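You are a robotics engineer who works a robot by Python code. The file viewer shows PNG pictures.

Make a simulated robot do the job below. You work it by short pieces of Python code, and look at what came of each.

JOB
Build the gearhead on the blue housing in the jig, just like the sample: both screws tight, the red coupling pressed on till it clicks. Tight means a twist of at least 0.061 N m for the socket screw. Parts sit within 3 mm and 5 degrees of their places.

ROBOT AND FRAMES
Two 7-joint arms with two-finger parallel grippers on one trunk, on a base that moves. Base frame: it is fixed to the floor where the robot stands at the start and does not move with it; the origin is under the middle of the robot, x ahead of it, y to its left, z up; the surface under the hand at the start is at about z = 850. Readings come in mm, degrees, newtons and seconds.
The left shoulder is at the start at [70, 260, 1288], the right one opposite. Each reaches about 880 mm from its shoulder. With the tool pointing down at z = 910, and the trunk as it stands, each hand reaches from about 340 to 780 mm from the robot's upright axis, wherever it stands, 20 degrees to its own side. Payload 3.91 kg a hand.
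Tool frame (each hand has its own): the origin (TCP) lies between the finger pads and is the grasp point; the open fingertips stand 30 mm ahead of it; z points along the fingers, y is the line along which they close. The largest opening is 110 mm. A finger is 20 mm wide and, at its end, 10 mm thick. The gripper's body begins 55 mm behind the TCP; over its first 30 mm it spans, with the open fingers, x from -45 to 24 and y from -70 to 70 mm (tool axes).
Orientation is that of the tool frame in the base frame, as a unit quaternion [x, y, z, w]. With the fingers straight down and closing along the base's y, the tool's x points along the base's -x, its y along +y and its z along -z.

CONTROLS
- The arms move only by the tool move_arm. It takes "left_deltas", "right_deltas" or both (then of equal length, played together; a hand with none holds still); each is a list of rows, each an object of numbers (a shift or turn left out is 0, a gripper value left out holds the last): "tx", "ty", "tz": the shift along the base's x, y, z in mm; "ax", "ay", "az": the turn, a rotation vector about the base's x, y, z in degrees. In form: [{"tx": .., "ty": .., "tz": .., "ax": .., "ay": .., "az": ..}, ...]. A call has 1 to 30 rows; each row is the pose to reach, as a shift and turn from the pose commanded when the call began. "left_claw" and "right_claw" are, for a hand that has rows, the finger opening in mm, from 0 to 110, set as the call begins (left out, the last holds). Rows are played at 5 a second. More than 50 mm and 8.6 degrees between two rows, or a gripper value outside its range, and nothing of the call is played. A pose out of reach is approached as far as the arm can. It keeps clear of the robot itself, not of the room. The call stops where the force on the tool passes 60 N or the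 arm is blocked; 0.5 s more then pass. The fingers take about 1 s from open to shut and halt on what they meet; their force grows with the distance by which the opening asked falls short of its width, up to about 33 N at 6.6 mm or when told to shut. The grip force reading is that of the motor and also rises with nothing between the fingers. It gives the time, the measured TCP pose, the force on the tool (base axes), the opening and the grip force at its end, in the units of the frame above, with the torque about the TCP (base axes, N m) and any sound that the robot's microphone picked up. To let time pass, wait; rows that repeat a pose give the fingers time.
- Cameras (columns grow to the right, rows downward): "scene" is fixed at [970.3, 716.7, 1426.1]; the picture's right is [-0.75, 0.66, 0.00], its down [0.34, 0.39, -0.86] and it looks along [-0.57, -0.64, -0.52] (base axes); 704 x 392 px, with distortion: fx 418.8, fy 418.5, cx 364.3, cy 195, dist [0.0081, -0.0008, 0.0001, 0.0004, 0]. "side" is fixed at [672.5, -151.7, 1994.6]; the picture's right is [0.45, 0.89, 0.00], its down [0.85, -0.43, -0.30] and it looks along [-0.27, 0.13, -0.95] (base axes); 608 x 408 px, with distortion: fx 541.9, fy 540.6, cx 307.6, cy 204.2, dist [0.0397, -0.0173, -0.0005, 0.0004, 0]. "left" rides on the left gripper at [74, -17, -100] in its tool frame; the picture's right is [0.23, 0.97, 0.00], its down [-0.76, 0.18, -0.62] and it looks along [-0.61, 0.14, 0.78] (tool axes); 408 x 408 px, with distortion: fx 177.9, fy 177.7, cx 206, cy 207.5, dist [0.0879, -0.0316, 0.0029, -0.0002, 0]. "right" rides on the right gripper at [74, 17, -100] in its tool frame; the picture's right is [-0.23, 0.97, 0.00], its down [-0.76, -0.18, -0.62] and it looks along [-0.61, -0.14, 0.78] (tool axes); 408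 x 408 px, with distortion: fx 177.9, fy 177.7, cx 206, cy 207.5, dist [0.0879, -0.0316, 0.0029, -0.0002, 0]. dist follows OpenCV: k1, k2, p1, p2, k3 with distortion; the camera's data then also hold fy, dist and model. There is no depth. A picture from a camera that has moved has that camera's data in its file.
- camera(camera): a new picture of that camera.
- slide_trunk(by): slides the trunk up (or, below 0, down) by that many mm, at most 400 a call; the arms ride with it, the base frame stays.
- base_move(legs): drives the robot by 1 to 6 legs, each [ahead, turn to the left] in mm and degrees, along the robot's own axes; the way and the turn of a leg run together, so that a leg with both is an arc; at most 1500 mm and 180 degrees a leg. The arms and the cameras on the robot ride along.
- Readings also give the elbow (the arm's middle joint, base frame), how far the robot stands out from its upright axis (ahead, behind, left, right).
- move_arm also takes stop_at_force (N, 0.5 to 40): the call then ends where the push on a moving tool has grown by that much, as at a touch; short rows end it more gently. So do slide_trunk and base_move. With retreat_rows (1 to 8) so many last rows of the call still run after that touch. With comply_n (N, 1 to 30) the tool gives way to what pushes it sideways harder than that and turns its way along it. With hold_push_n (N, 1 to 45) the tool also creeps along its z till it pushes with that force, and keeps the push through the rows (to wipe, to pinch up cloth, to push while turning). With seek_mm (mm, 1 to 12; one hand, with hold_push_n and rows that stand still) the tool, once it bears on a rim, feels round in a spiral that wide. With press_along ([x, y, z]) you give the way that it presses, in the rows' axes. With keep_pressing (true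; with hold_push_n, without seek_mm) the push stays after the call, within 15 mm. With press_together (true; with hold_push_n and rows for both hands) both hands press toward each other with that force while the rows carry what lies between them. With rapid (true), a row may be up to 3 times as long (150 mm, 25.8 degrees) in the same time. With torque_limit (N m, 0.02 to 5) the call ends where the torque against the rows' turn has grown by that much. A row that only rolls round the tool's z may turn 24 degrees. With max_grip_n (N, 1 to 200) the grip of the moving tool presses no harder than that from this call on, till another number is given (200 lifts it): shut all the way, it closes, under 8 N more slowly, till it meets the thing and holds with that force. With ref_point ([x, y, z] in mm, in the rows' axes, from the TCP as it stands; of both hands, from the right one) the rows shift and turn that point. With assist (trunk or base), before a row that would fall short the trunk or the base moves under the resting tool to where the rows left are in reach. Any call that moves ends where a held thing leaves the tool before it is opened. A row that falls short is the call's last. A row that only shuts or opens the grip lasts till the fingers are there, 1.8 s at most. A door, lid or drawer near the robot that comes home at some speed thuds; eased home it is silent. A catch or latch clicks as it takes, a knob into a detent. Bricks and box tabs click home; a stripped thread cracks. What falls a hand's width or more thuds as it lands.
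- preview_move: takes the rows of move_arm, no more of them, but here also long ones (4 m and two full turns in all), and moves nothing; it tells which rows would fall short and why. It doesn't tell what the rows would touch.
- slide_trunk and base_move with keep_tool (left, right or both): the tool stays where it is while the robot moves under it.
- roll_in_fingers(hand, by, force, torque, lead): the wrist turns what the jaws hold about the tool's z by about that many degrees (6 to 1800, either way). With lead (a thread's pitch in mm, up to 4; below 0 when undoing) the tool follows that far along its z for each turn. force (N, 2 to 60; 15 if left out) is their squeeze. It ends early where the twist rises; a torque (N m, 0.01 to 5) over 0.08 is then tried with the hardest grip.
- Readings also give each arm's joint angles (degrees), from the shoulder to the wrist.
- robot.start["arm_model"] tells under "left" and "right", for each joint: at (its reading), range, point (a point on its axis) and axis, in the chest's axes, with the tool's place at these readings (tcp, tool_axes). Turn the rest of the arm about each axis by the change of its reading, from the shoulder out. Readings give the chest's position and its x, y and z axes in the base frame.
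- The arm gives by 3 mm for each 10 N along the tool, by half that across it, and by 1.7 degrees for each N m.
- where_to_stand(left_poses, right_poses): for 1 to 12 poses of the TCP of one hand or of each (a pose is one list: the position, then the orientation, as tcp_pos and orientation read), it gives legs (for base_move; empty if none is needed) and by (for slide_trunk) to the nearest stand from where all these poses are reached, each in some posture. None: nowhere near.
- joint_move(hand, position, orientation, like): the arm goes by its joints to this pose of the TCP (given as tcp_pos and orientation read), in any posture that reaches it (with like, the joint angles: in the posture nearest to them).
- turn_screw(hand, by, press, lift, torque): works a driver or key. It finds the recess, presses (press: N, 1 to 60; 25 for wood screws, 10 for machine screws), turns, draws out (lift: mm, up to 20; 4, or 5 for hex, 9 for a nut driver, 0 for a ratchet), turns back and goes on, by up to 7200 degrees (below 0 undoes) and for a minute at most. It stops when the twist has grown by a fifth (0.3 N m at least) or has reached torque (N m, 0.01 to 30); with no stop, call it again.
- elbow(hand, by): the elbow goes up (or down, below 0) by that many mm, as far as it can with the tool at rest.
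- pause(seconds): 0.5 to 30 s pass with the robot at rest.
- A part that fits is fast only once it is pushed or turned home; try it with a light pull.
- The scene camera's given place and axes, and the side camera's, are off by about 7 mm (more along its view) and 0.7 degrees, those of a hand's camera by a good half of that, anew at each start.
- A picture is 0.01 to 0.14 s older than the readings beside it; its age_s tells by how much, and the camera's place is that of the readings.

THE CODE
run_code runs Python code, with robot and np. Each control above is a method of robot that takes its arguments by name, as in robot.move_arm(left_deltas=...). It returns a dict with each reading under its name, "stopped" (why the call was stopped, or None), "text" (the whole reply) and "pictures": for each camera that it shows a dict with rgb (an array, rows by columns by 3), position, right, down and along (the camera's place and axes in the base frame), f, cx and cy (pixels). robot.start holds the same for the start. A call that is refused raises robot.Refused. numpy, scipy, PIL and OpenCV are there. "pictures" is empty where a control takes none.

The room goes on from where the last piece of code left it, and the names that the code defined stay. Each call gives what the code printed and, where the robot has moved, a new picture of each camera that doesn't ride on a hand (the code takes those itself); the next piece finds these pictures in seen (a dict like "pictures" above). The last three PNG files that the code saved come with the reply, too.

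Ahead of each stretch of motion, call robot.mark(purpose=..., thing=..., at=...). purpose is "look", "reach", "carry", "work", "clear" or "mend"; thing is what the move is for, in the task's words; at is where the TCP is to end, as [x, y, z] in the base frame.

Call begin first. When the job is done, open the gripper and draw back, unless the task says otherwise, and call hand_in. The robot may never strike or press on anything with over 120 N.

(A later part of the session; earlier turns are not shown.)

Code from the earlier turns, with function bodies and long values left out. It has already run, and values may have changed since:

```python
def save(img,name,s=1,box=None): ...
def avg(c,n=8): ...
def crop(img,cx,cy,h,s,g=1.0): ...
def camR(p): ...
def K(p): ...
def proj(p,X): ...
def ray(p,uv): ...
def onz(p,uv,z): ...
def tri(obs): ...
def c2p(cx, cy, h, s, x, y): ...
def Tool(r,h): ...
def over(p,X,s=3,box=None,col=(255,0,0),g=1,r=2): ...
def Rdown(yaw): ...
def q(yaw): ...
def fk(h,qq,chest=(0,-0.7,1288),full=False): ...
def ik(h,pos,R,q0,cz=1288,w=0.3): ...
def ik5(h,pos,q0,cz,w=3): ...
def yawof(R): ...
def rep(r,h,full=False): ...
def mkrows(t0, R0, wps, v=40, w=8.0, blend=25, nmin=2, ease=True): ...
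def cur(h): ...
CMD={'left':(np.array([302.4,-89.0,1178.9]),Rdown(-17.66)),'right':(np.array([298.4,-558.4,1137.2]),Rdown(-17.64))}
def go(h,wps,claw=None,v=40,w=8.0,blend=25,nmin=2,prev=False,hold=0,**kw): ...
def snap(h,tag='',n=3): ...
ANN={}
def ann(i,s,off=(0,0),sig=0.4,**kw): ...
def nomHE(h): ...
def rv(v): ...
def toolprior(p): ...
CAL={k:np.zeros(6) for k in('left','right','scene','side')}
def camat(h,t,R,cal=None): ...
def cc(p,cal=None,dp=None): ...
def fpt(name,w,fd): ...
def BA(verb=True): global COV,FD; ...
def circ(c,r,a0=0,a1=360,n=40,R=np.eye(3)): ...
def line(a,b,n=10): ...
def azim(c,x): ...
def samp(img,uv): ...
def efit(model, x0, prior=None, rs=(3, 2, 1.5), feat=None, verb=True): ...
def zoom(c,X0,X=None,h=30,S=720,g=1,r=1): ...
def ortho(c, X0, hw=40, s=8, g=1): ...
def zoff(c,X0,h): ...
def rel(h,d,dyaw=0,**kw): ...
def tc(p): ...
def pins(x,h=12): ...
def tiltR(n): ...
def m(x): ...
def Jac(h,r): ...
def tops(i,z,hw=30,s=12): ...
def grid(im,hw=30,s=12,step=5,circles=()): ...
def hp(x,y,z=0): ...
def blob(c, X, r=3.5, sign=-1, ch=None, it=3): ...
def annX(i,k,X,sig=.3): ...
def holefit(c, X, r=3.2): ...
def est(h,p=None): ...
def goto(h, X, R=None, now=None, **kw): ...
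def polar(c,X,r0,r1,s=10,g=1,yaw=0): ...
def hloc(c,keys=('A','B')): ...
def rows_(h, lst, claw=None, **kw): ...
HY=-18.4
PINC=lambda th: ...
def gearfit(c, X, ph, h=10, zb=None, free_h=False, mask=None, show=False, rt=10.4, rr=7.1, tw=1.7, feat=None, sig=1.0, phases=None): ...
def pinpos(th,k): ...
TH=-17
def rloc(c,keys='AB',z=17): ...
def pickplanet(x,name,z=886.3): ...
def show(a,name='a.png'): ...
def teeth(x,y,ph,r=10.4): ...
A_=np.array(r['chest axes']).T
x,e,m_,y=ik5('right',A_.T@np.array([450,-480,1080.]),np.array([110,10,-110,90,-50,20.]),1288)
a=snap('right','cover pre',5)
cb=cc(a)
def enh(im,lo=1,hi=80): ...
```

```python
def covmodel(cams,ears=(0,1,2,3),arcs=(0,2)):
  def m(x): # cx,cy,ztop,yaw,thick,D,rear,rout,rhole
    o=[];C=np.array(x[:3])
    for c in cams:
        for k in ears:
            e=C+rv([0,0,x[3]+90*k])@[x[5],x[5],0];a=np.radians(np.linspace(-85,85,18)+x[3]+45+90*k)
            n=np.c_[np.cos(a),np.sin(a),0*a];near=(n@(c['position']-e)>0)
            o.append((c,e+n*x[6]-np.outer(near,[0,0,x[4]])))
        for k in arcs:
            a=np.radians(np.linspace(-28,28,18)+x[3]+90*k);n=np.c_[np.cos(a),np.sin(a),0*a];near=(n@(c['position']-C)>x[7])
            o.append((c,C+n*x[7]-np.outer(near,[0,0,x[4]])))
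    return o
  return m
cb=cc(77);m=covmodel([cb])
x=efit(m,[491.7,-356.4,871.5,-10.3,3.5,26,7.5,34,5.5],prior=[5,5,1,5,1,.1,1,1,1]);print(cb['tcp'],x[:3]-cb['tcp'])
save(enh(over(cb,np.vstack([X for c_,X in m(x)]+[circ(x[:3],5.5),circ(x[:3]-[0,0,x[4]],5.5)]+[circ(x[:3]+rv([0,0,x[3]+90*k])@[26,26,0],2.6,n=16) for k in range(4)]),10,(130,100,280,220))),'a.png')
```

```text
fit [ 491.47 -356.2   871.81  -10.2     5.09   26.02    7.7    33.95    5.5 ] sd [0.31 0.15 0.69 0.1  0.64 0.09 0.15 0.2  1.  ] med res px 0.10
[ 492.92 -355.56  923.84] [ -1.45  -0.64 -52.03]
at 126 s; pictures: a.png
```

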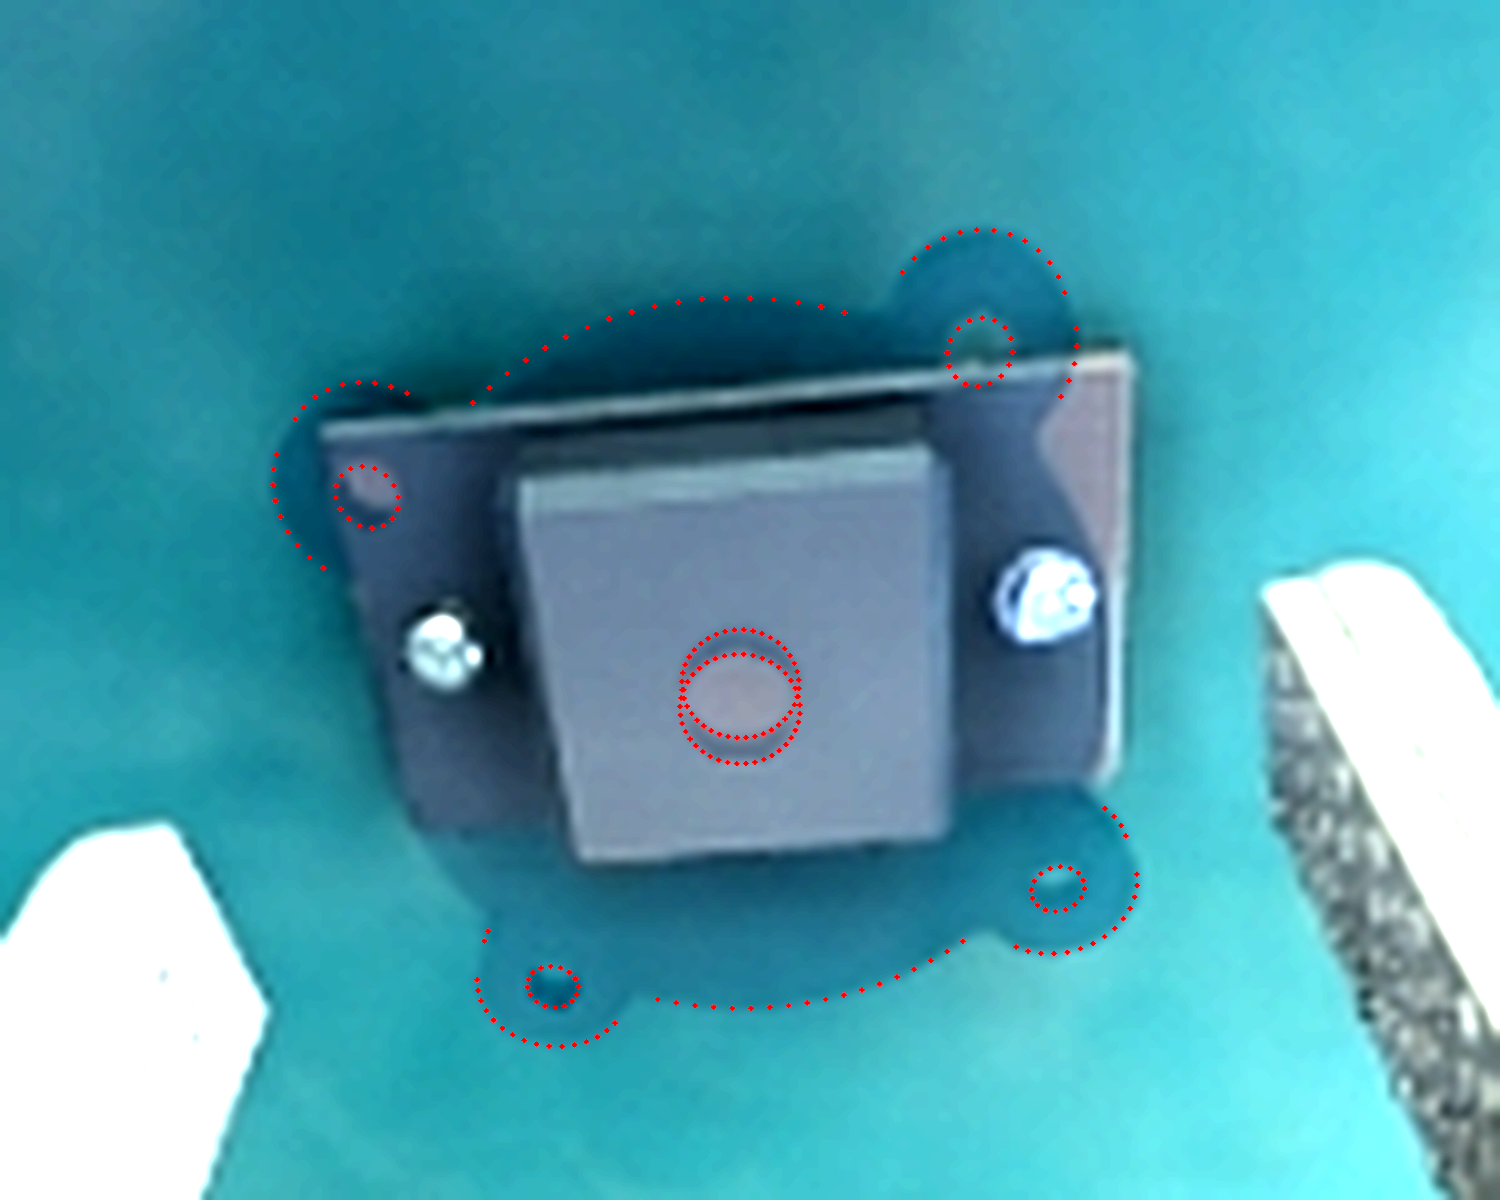

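```python
go('right',[([491.3,-356.3,894.6],Rdown(169.7))],claw=78,v=12,hold=1)
a=snap('right','cover pre2',5);cb=cc(a);print(a['i'],cb['tcp'])
zt=871.8-cb['tcp'][2]
m=covmodel([tc(a)]);x=efit(m,[0,0,zt,0,5,26,7.7,34,5.5],prior=[5,5,1,5,.3,.05,.2,.2,1])
save(enh(over(tc(a),np.vstack([X for c_,X in m(x)]+[circ(x[:3],5.5)]),10,(130,110,280,230))),'a.png')
```

```text
right t=127.4 [ 491.8 -355.7  894.2] yaw 169.9 tilt [ 0. -0.] F [-0.9, 0.0, 0.0] T [-0.04, -0.02, -0.02] w 77.9 gf 0.1 stop None
    right joints allow a turn about the tool's z of: [220.0, -150.0]
    meas-cmd [ 0.5  0.6 -0.4]
78 [ 491.65 -355.24  894.19]
fit [  0.1    0.91 -22.97  -0.2    4.97  25.99   7.76  34.02   5.5 ] sd [0.23 0.08 0.38 0.1  0.25 0.05 0.1  0.12 1.  ] med res px 0.11
at 127 s; pictures: scene, side, a.png
```

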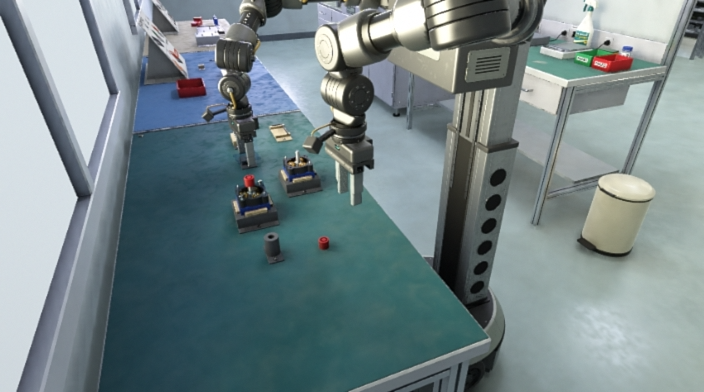

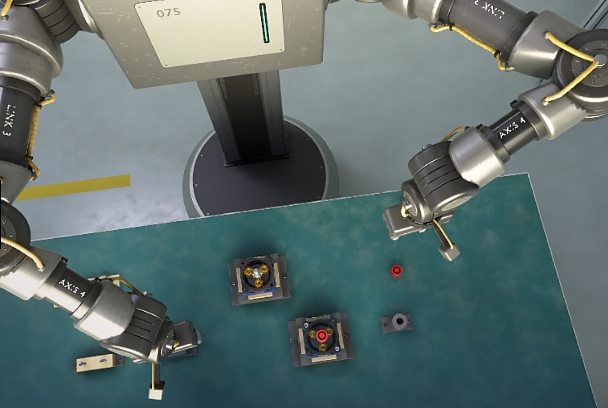

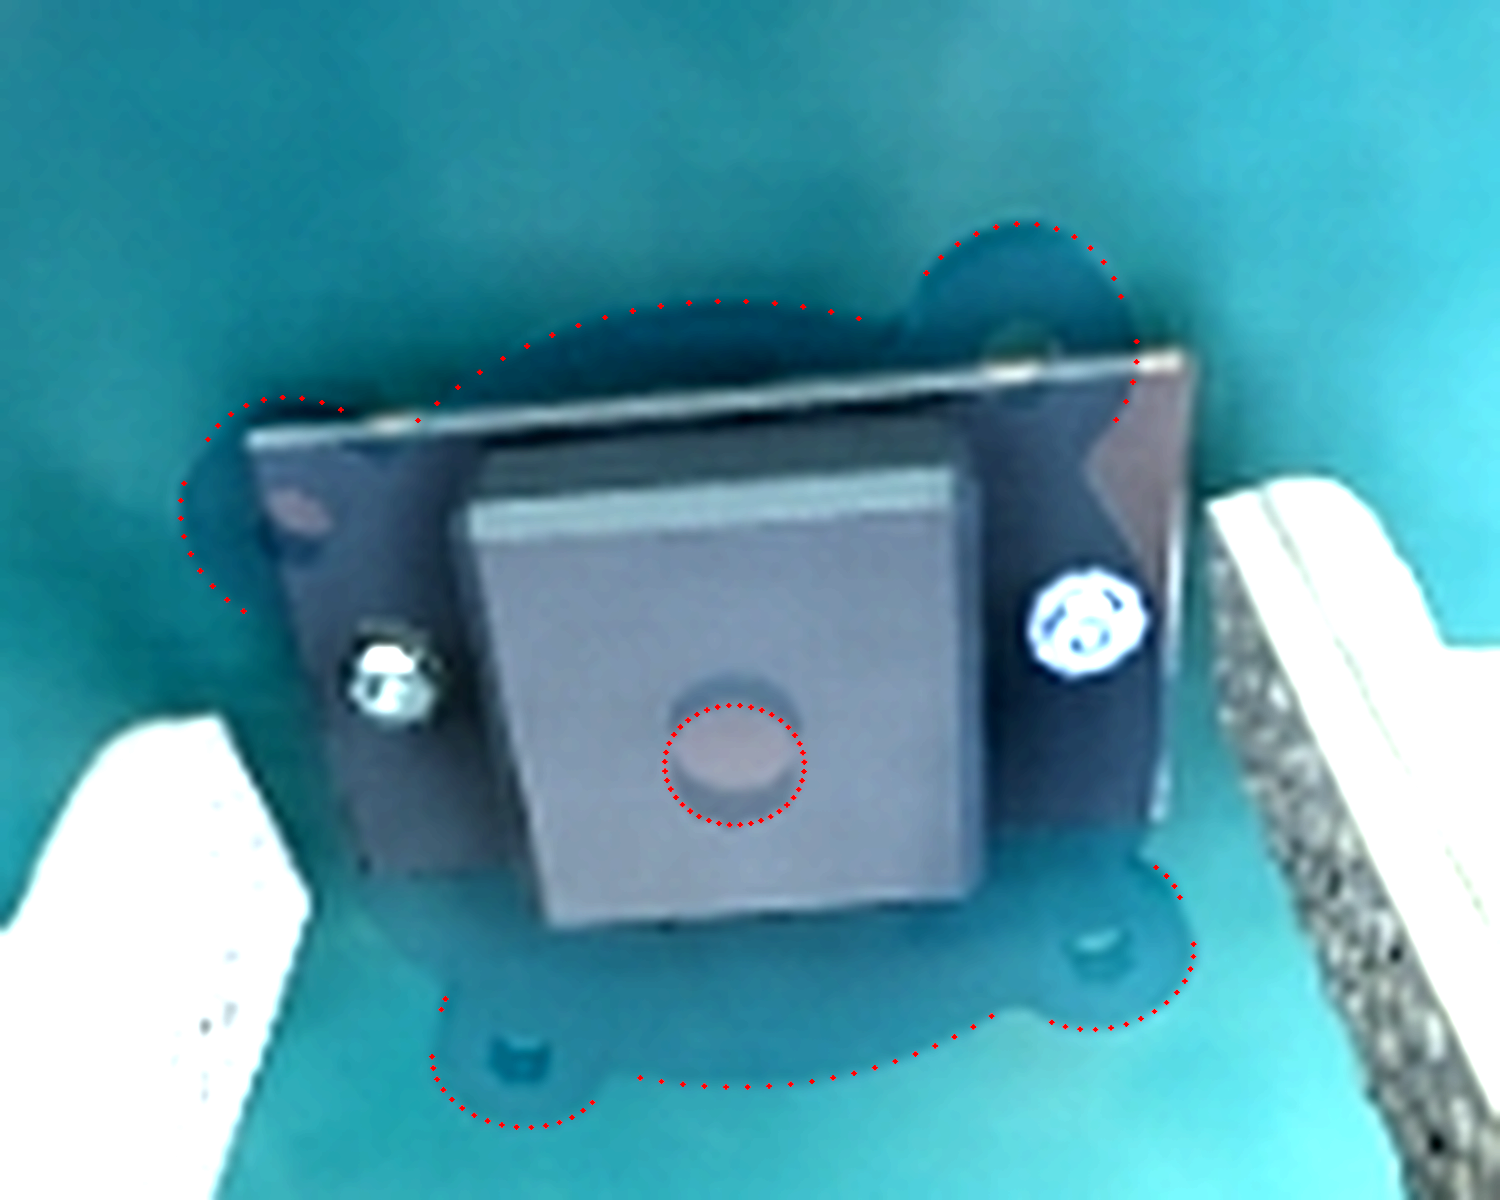

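```python
rel('right',[-.2,-.6,-.9],claw=0,nmin=1,hold=3,max_grip_n=22)
H0=np.array([443.9,-149.9,898.1]);D=26.0;HC=[(*(hp(x_,y_)-H0)[:2],2.5) for x_ in(-D,D) for y_ in(-D,D)]
robot.mark(purpose='carry',thing='clear cover',at=[H0[0],H0[1],946])
t,R=CMD['right']
go('right',[(t+[0,0,60],None),([455,-220,1005],Rdown(163)),([H0[0],H0[1],1005],Rdown(161.6)),([H0[0],H0[1],982],None)],v=32,blend=15,hold=2)
a=snap('right','cover over',5);cb=cc(a);print(a['i'],cb['tcp'])
m=covmodel([tc(a)]);xc=efit(m,[0,0,zt+.6,0,5,26,7.7,34,5.5],prior=[5,5,1,5,.3,.05,.2,.2,1],rs=(1.5,1.2,1))
save(over(tc(a),np.vstack([X for c_,X in m(xc)]+[circ(xc[:3],5.5)]),10,(130,90,280,230),g=.7),'a.png')
save(np.hstack([grid(ortho(cb,H0+[0,0,18.5],40,10,.7),40,10,10,HC+PINC(TH)),grid(ortho(cb,H0+[0,0,48.5],20,20,.7),20,20,5,[(0,0,4)])]),'b.png')
```

```text
right t=129.2 [ 492.  -356.1  893. ] yaw 169.9 tilt [ 0.11 -0.01] F [0.7, 1.1, 0.3] T [0.01, -0.01, 0.04] w 67.5 gf 19.4 stop None
    left_mean force: [-0.07, -0.13, -0.2] | right_mean force: [0.05, -0.2, 0.56] | right joints allow a turn about the tool's z of: [220.0, -150.0]
    meas-cmd [ 0.9  0.8 -0.7]
right t=132.0 [ 445.7 -150.5  979.8] yaw 161.5 tilt [0.02 0.11] F [1.0, -0.1, -0.8] T [0.0, 0.02, 0.03] w 67.5 gf 19.4 stop None
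    left_mean force: [0.11, -0.13, 0.01] | right_mean force: [-0.09, 0.04, -0.45] | right joints allow a turn about the tool's z of: [170.0, -190.0]
    meas-cmd [ 1.8 -0.6 -2.2]
79 [ 444.62 -150.16  979.78]
fit [ -0.12  -0.2  -21.53  -0.19   5.01  26.     7.7   34.01   5.5 ] sd [0.22 0.08 0.36 0.09 0.25 0.05 0.1  0.12 1.  ] med res px 0.10
at 132 s; pictures: scene, side, a.png, b.png
```

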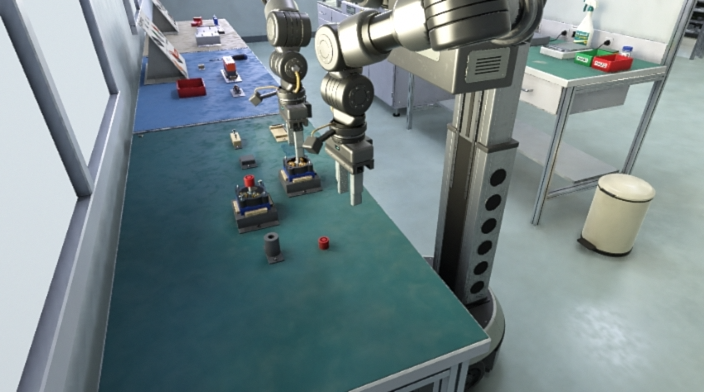

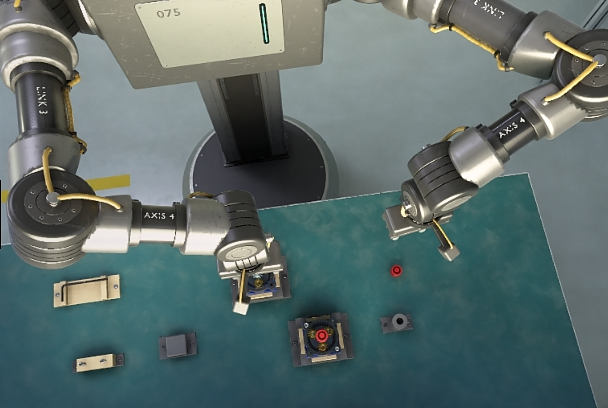

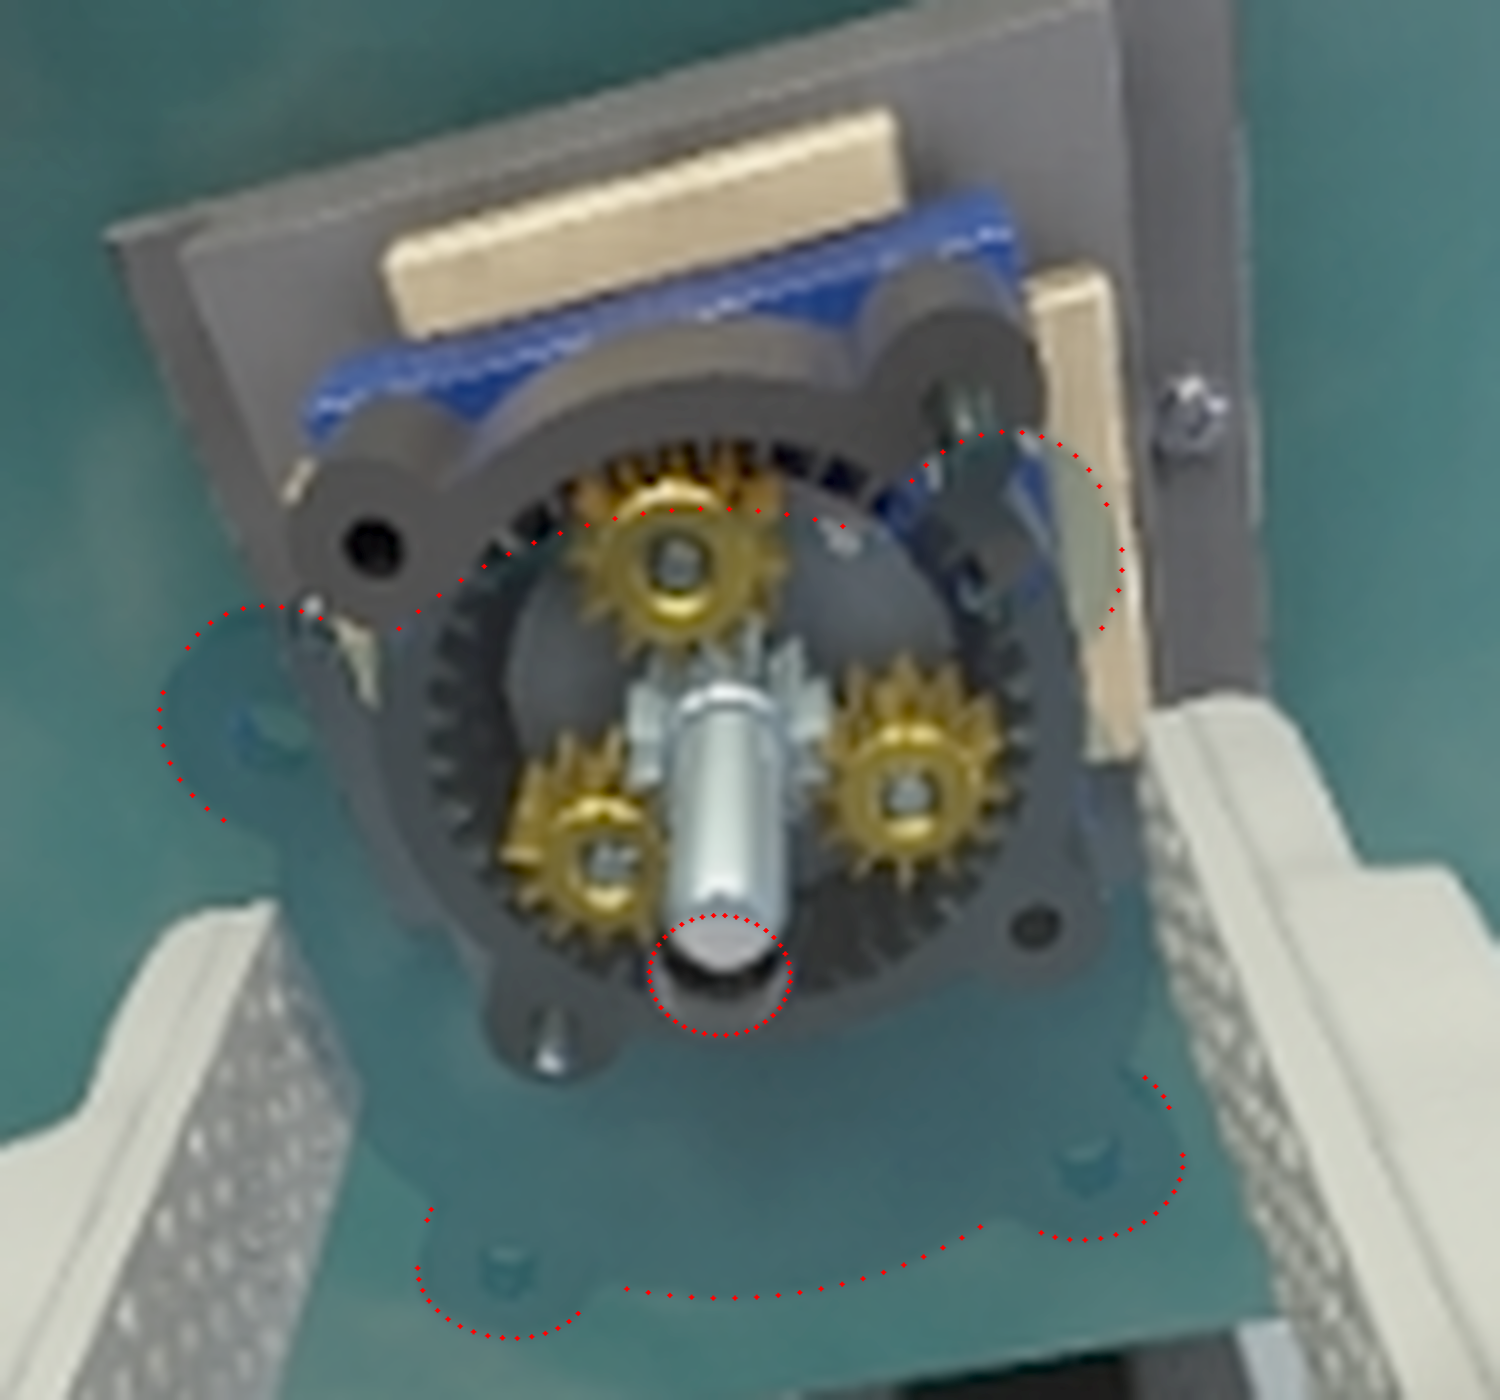

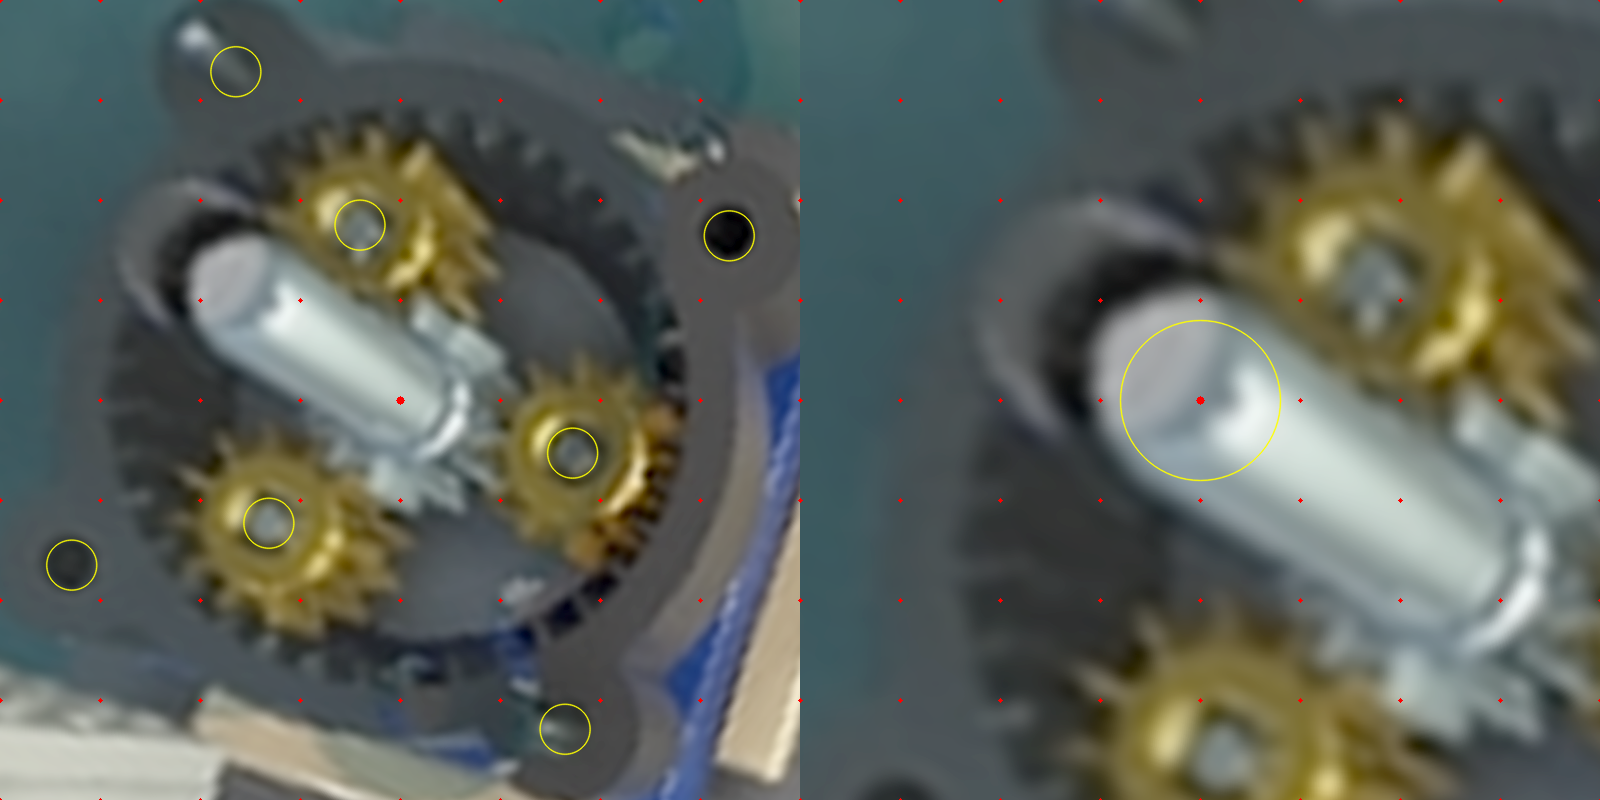

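```python
r=rows_('right',[(-.6,.15,-z,.2) for z in (1,2,3,4,5,6.5,8,10,13,16,19,21,22.5)],stop_at_force=4)
a=snap('right','cover on shaft',5);cb=cc(a);print(a['i'],cb['tcp']);print(rloc(cb,'AB',18.5)-H0,yawof(cb['R']))
m=covmodel([tc(a)])
save(over(tc(a),np.vstack([X for c_,X in m(xc)]+[circ(xc[:3],5.5)]),10,(130,90,280,230),g=.7),'a.png')
```

```text
right t=135.0 [ 442.9 -149.   959.8] yaw 161.5 tilt [ 0. -0.] F [0.5, -0.4, 0.3] T [0.03, 0.0, -0.02] w 67.5 gf 19.0 stop None
    right joints allow a turn about the tool's z of: [170.0, -190.0]
    meas-cmd [-0.4   0.75  0.3 ]
80 [ 442.19 -148.63  960.16]
  hole A [-0.02  0.2 ] w 2.9 amp -34
  hole B [0.27 0.11] w 2.7 amp -58
[-1.83  1.12 62.06] 161.50131591872892
at 135 s; pictures: scene, side, a.png
```

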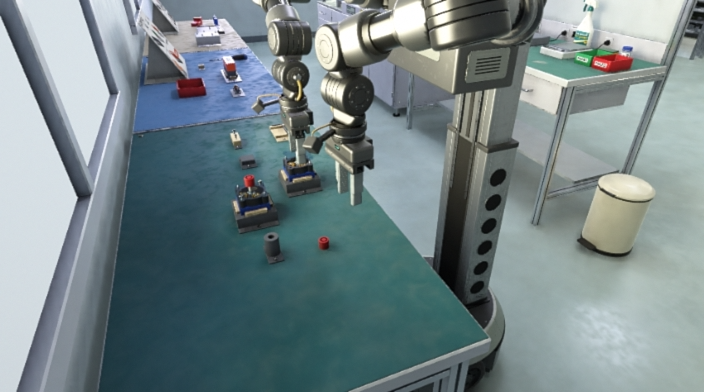

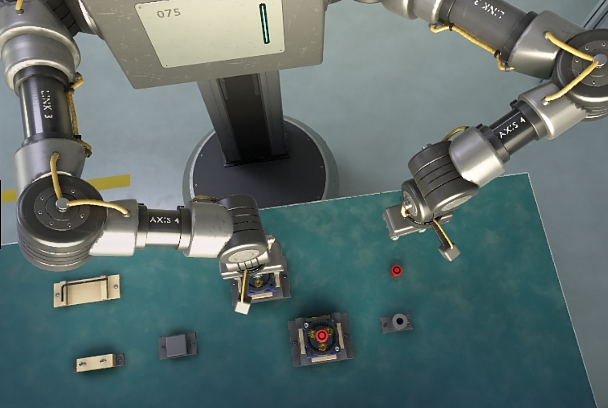

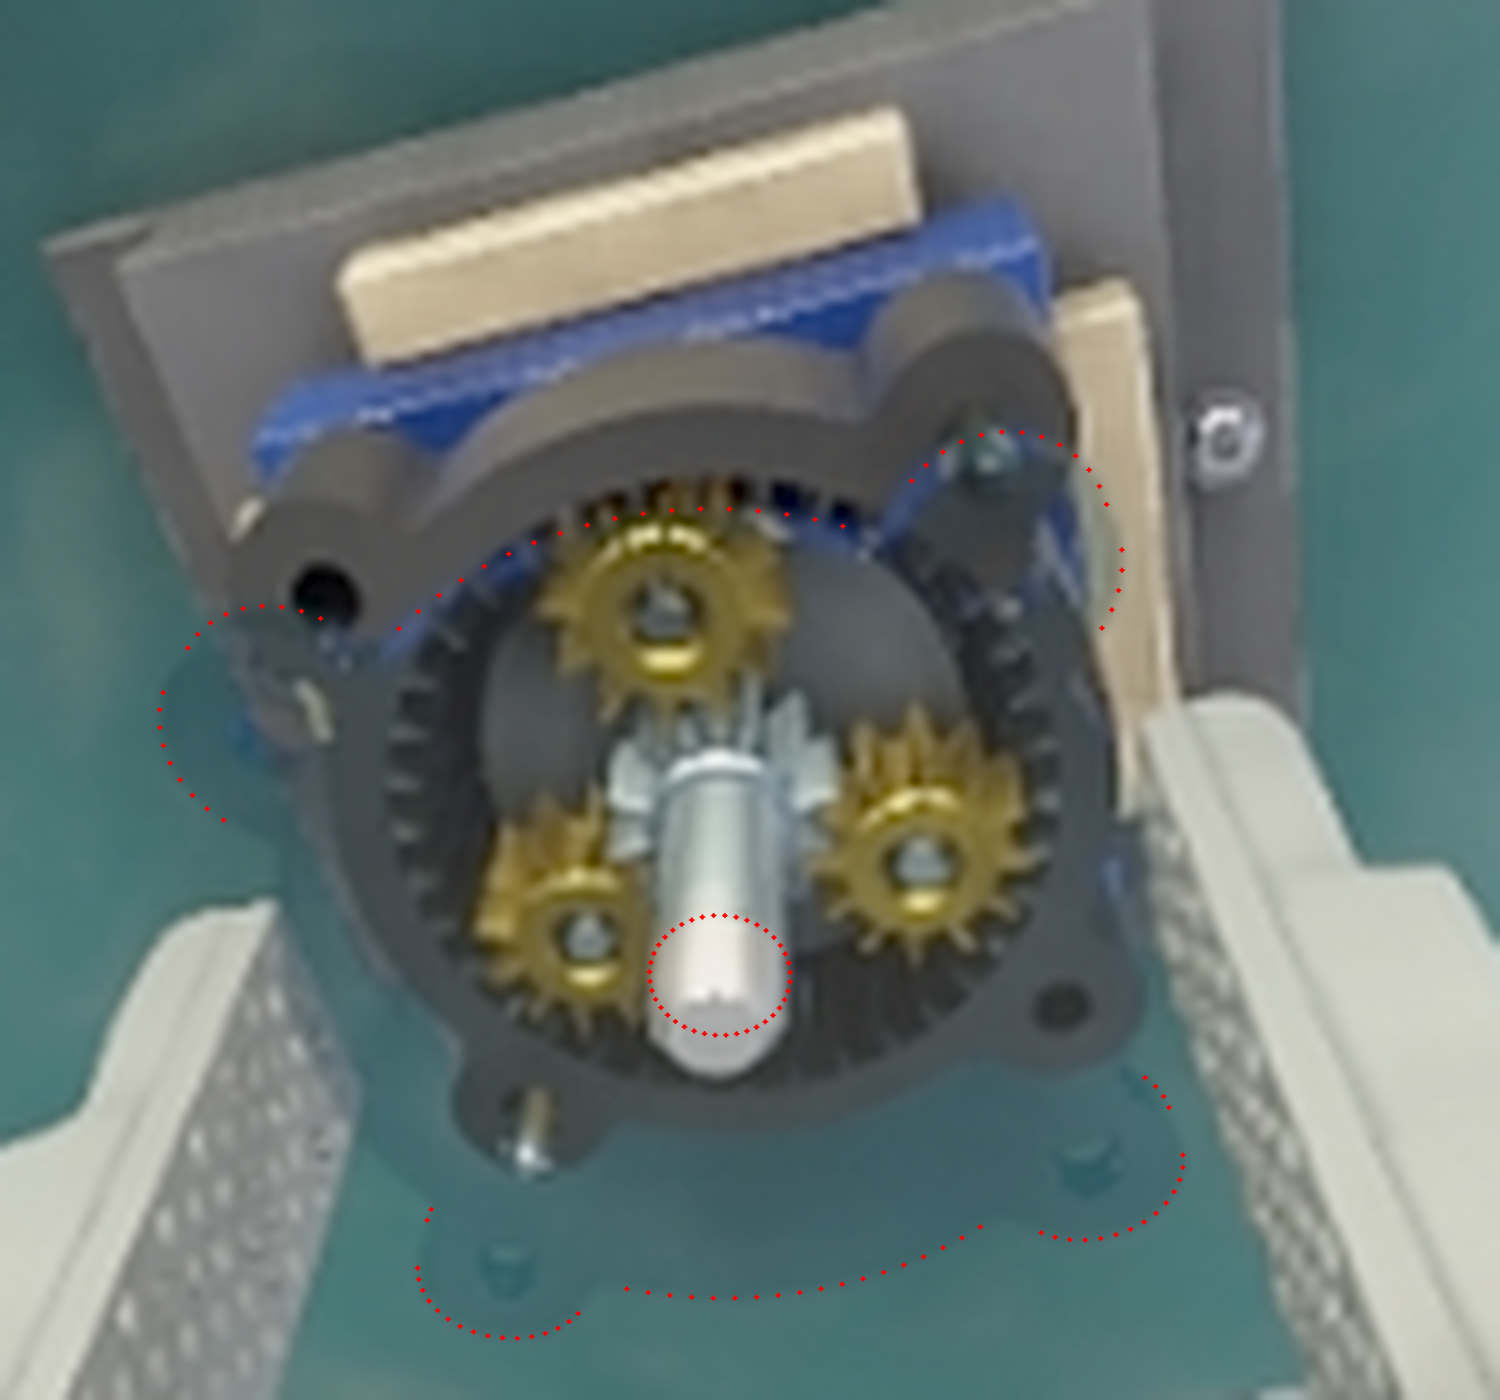

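```python
r=rows_('right',[(.4,-.3,-.7),(.8,-.6,-1.5)],stop_at_force=4)
a=snap('right','cover on shaft',3);cb=cc(a);print(a['i'],cb['tcp']);e=rloc(cb,'AB',18.5)-H0;print(e,yawof(cb['R']))
```

```text
right t=136.0 [ 445.1 -149.7  957.8] yaw 161.6 tilt [-0.11  0.02] F [0.8, 0.9, 0.1] T [0.01, 0.03, -0.01] w 67.5 gf 19.2 stop None
    right joints allow a turn about the tool's z of: [170.0, -190.0]
    meas-cmd [ 1.    0.65 -0.2 ]
81 [ 443.6  -149.66  958.46]
  hole A [-0.15  0.68] w 3.0 amp -35
  hole B [0.54 0.77] w 2.7 amp -39
[-0.49 -0.49 60.36] 161.61238956146082
at 136 s; pictures: scene, side
```

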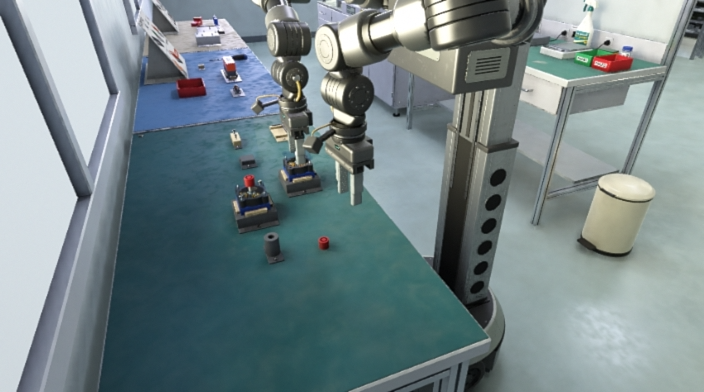

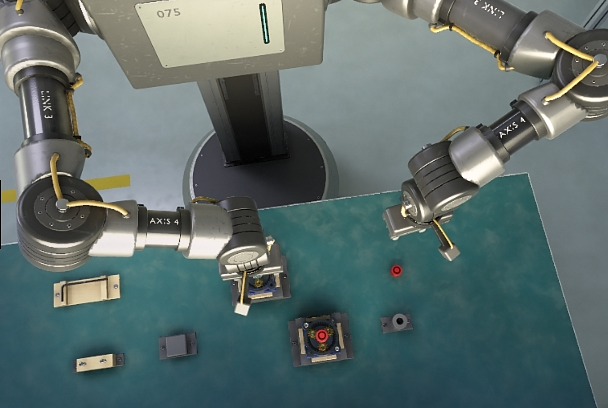

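```python
r=rows_('right',[(0,0,-z) for z in np.arange(1,16.1,1)],stop_at_force=5)
a=snap('right','cover down',3);cb=cc(a);print(a['i'],cb['tcp']);e=rloc(cb,'AB',18.5)-H0;print(e,yawof(cb['R']))
save(over(tc(a),np.vstack([X for c_,X in m(xc)]+[circ(xc[:3],5.5)]+[circ(xc[:3]+rv([0,0,xc[3]+90*k])@[26,26,0],2.6,n=12) for k in range(4)]),10,(130,90,280,230),g=.7),'a.png')
```

```text
right t=139.4 [ 445.1 -151.   948.4] yaw 161.6 tilt [-0.11  0.02] F [-0.8, -1.3, -0.1] T [-0.02, 0.03, 0.07] w 67.5 gf 19.2 stop stopped in row 15 (right hand): the force on the tool changed by as much as was asked; the commanded pose now lies on the row's line, as far along as the tool got
    right joints allow a turn about the tool's z of: [170.0, -190.0] | stopped in row 15 (right hand): the force on the tool changed by as much as was asked; the commanded pose now lies on the row's line, as far along as the tool got
    meas-cmd [ 1.   -0.65  0.  ]
82 [ 443.98 -150.67  948.29]
  hole A [-0.49 -0.42] w 3.1 amp -33
  hole B [0.03 0.04] w 3.0 amp -35
[ 0.31 -0.59 50.19] 161.5795886072264
at 139 s; pictures: scene, side, a.png
```

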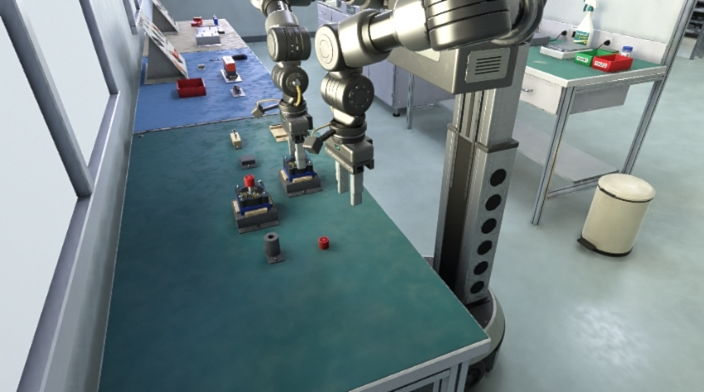

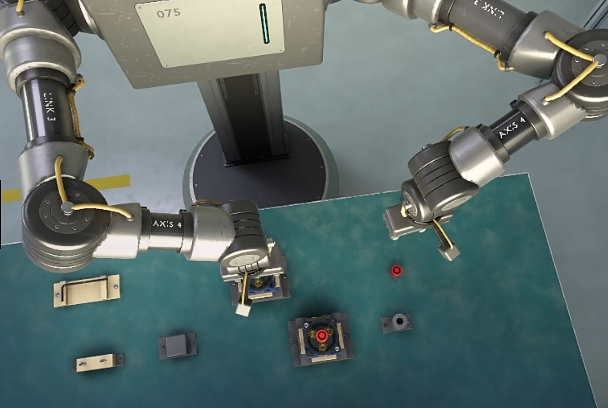

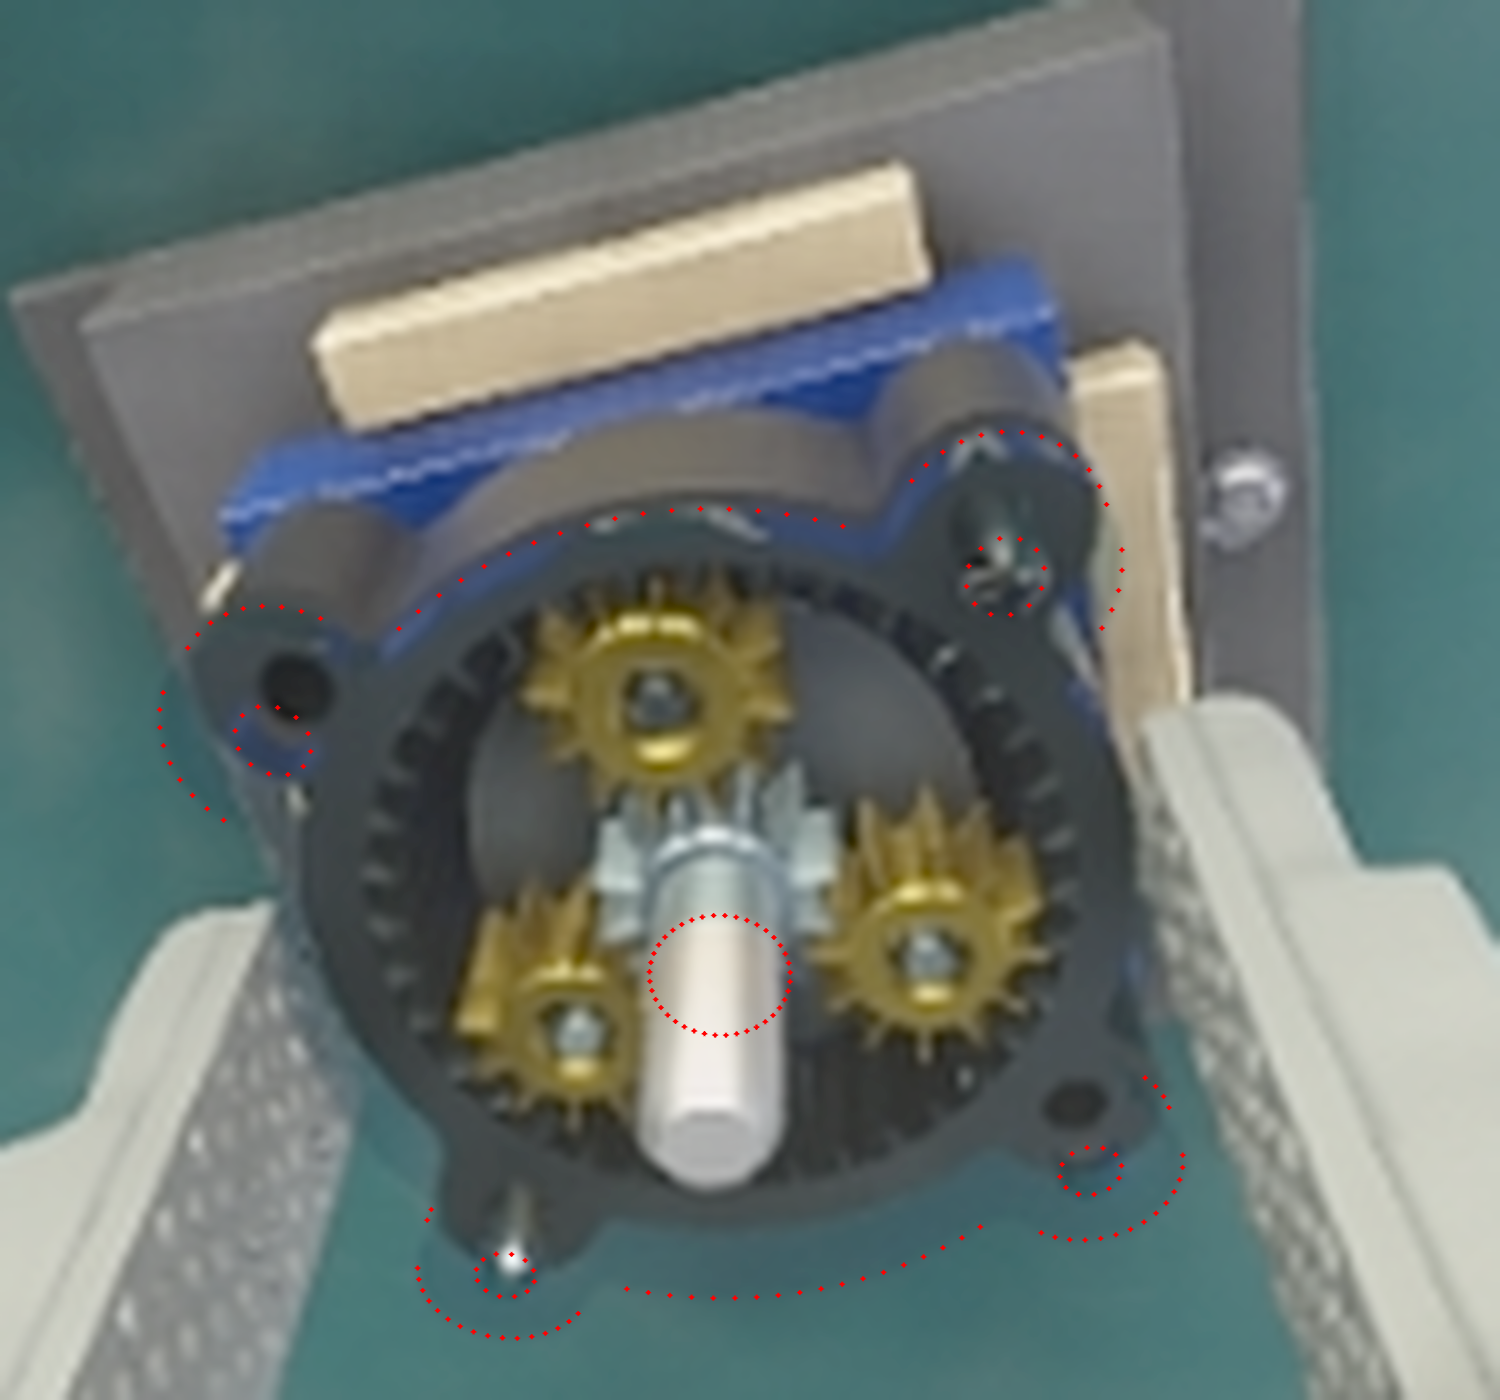

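```python
robot.mark(purpose='clear',thing='clear cover',at=[H0[0],H0[1],995])
rel('right',[0,0,0],claw=80,nmin=1,hold=1)
a=snap('right','cover released',5);cb=cc(a);print(a['i'],cb['tcp']);e=rloc(cb,'AB',18.5)-H0;print(e,yawof(cb['R']))
off=cb['tcp']-H0-e
m=covmodel([cb]);xs=np.r_[H0+off+[0,0,23.7],HY,5,26,7.7,34,5.5]
save(over(cb,np.vstack([X for c_,X in m(xs)]+[circ(xs[:3]+rv([0,0,xs[3]+90*k])@[26,26,0],2.6,n=12) for k in range(4)]),10,(130,100,280,230),g=.7,r=1),'a.png')
```

```text
right t=140.3 [ 445.3 -149.9  947.6] yaw 161.6 tilt [-0.11  0.02] F [0.8, -0.1, -0.1] T [0.0, 0.0, -0.03] w 79.5 gf 0.2 stop None
    left_mean force: [-0.25, -0.02, -0.02] | right_mean force: [-0.16, -0.27, 0.11] | right joints allow a turn about the tool's z of: [170.0, -190.0]
    meas-cmd [ 1.2   0.45 -0.8 ]
83 [ 443.99 -149.47  947.69]
  hole A [-0.35 -0.21] w 3.1 amp -44
  hole B [0.15 0.27] w 2.7 amp -47
[ 0.19  0.4  49.59] 161.6649791968235
at 140 s; pictures: scene, side, a.png
```

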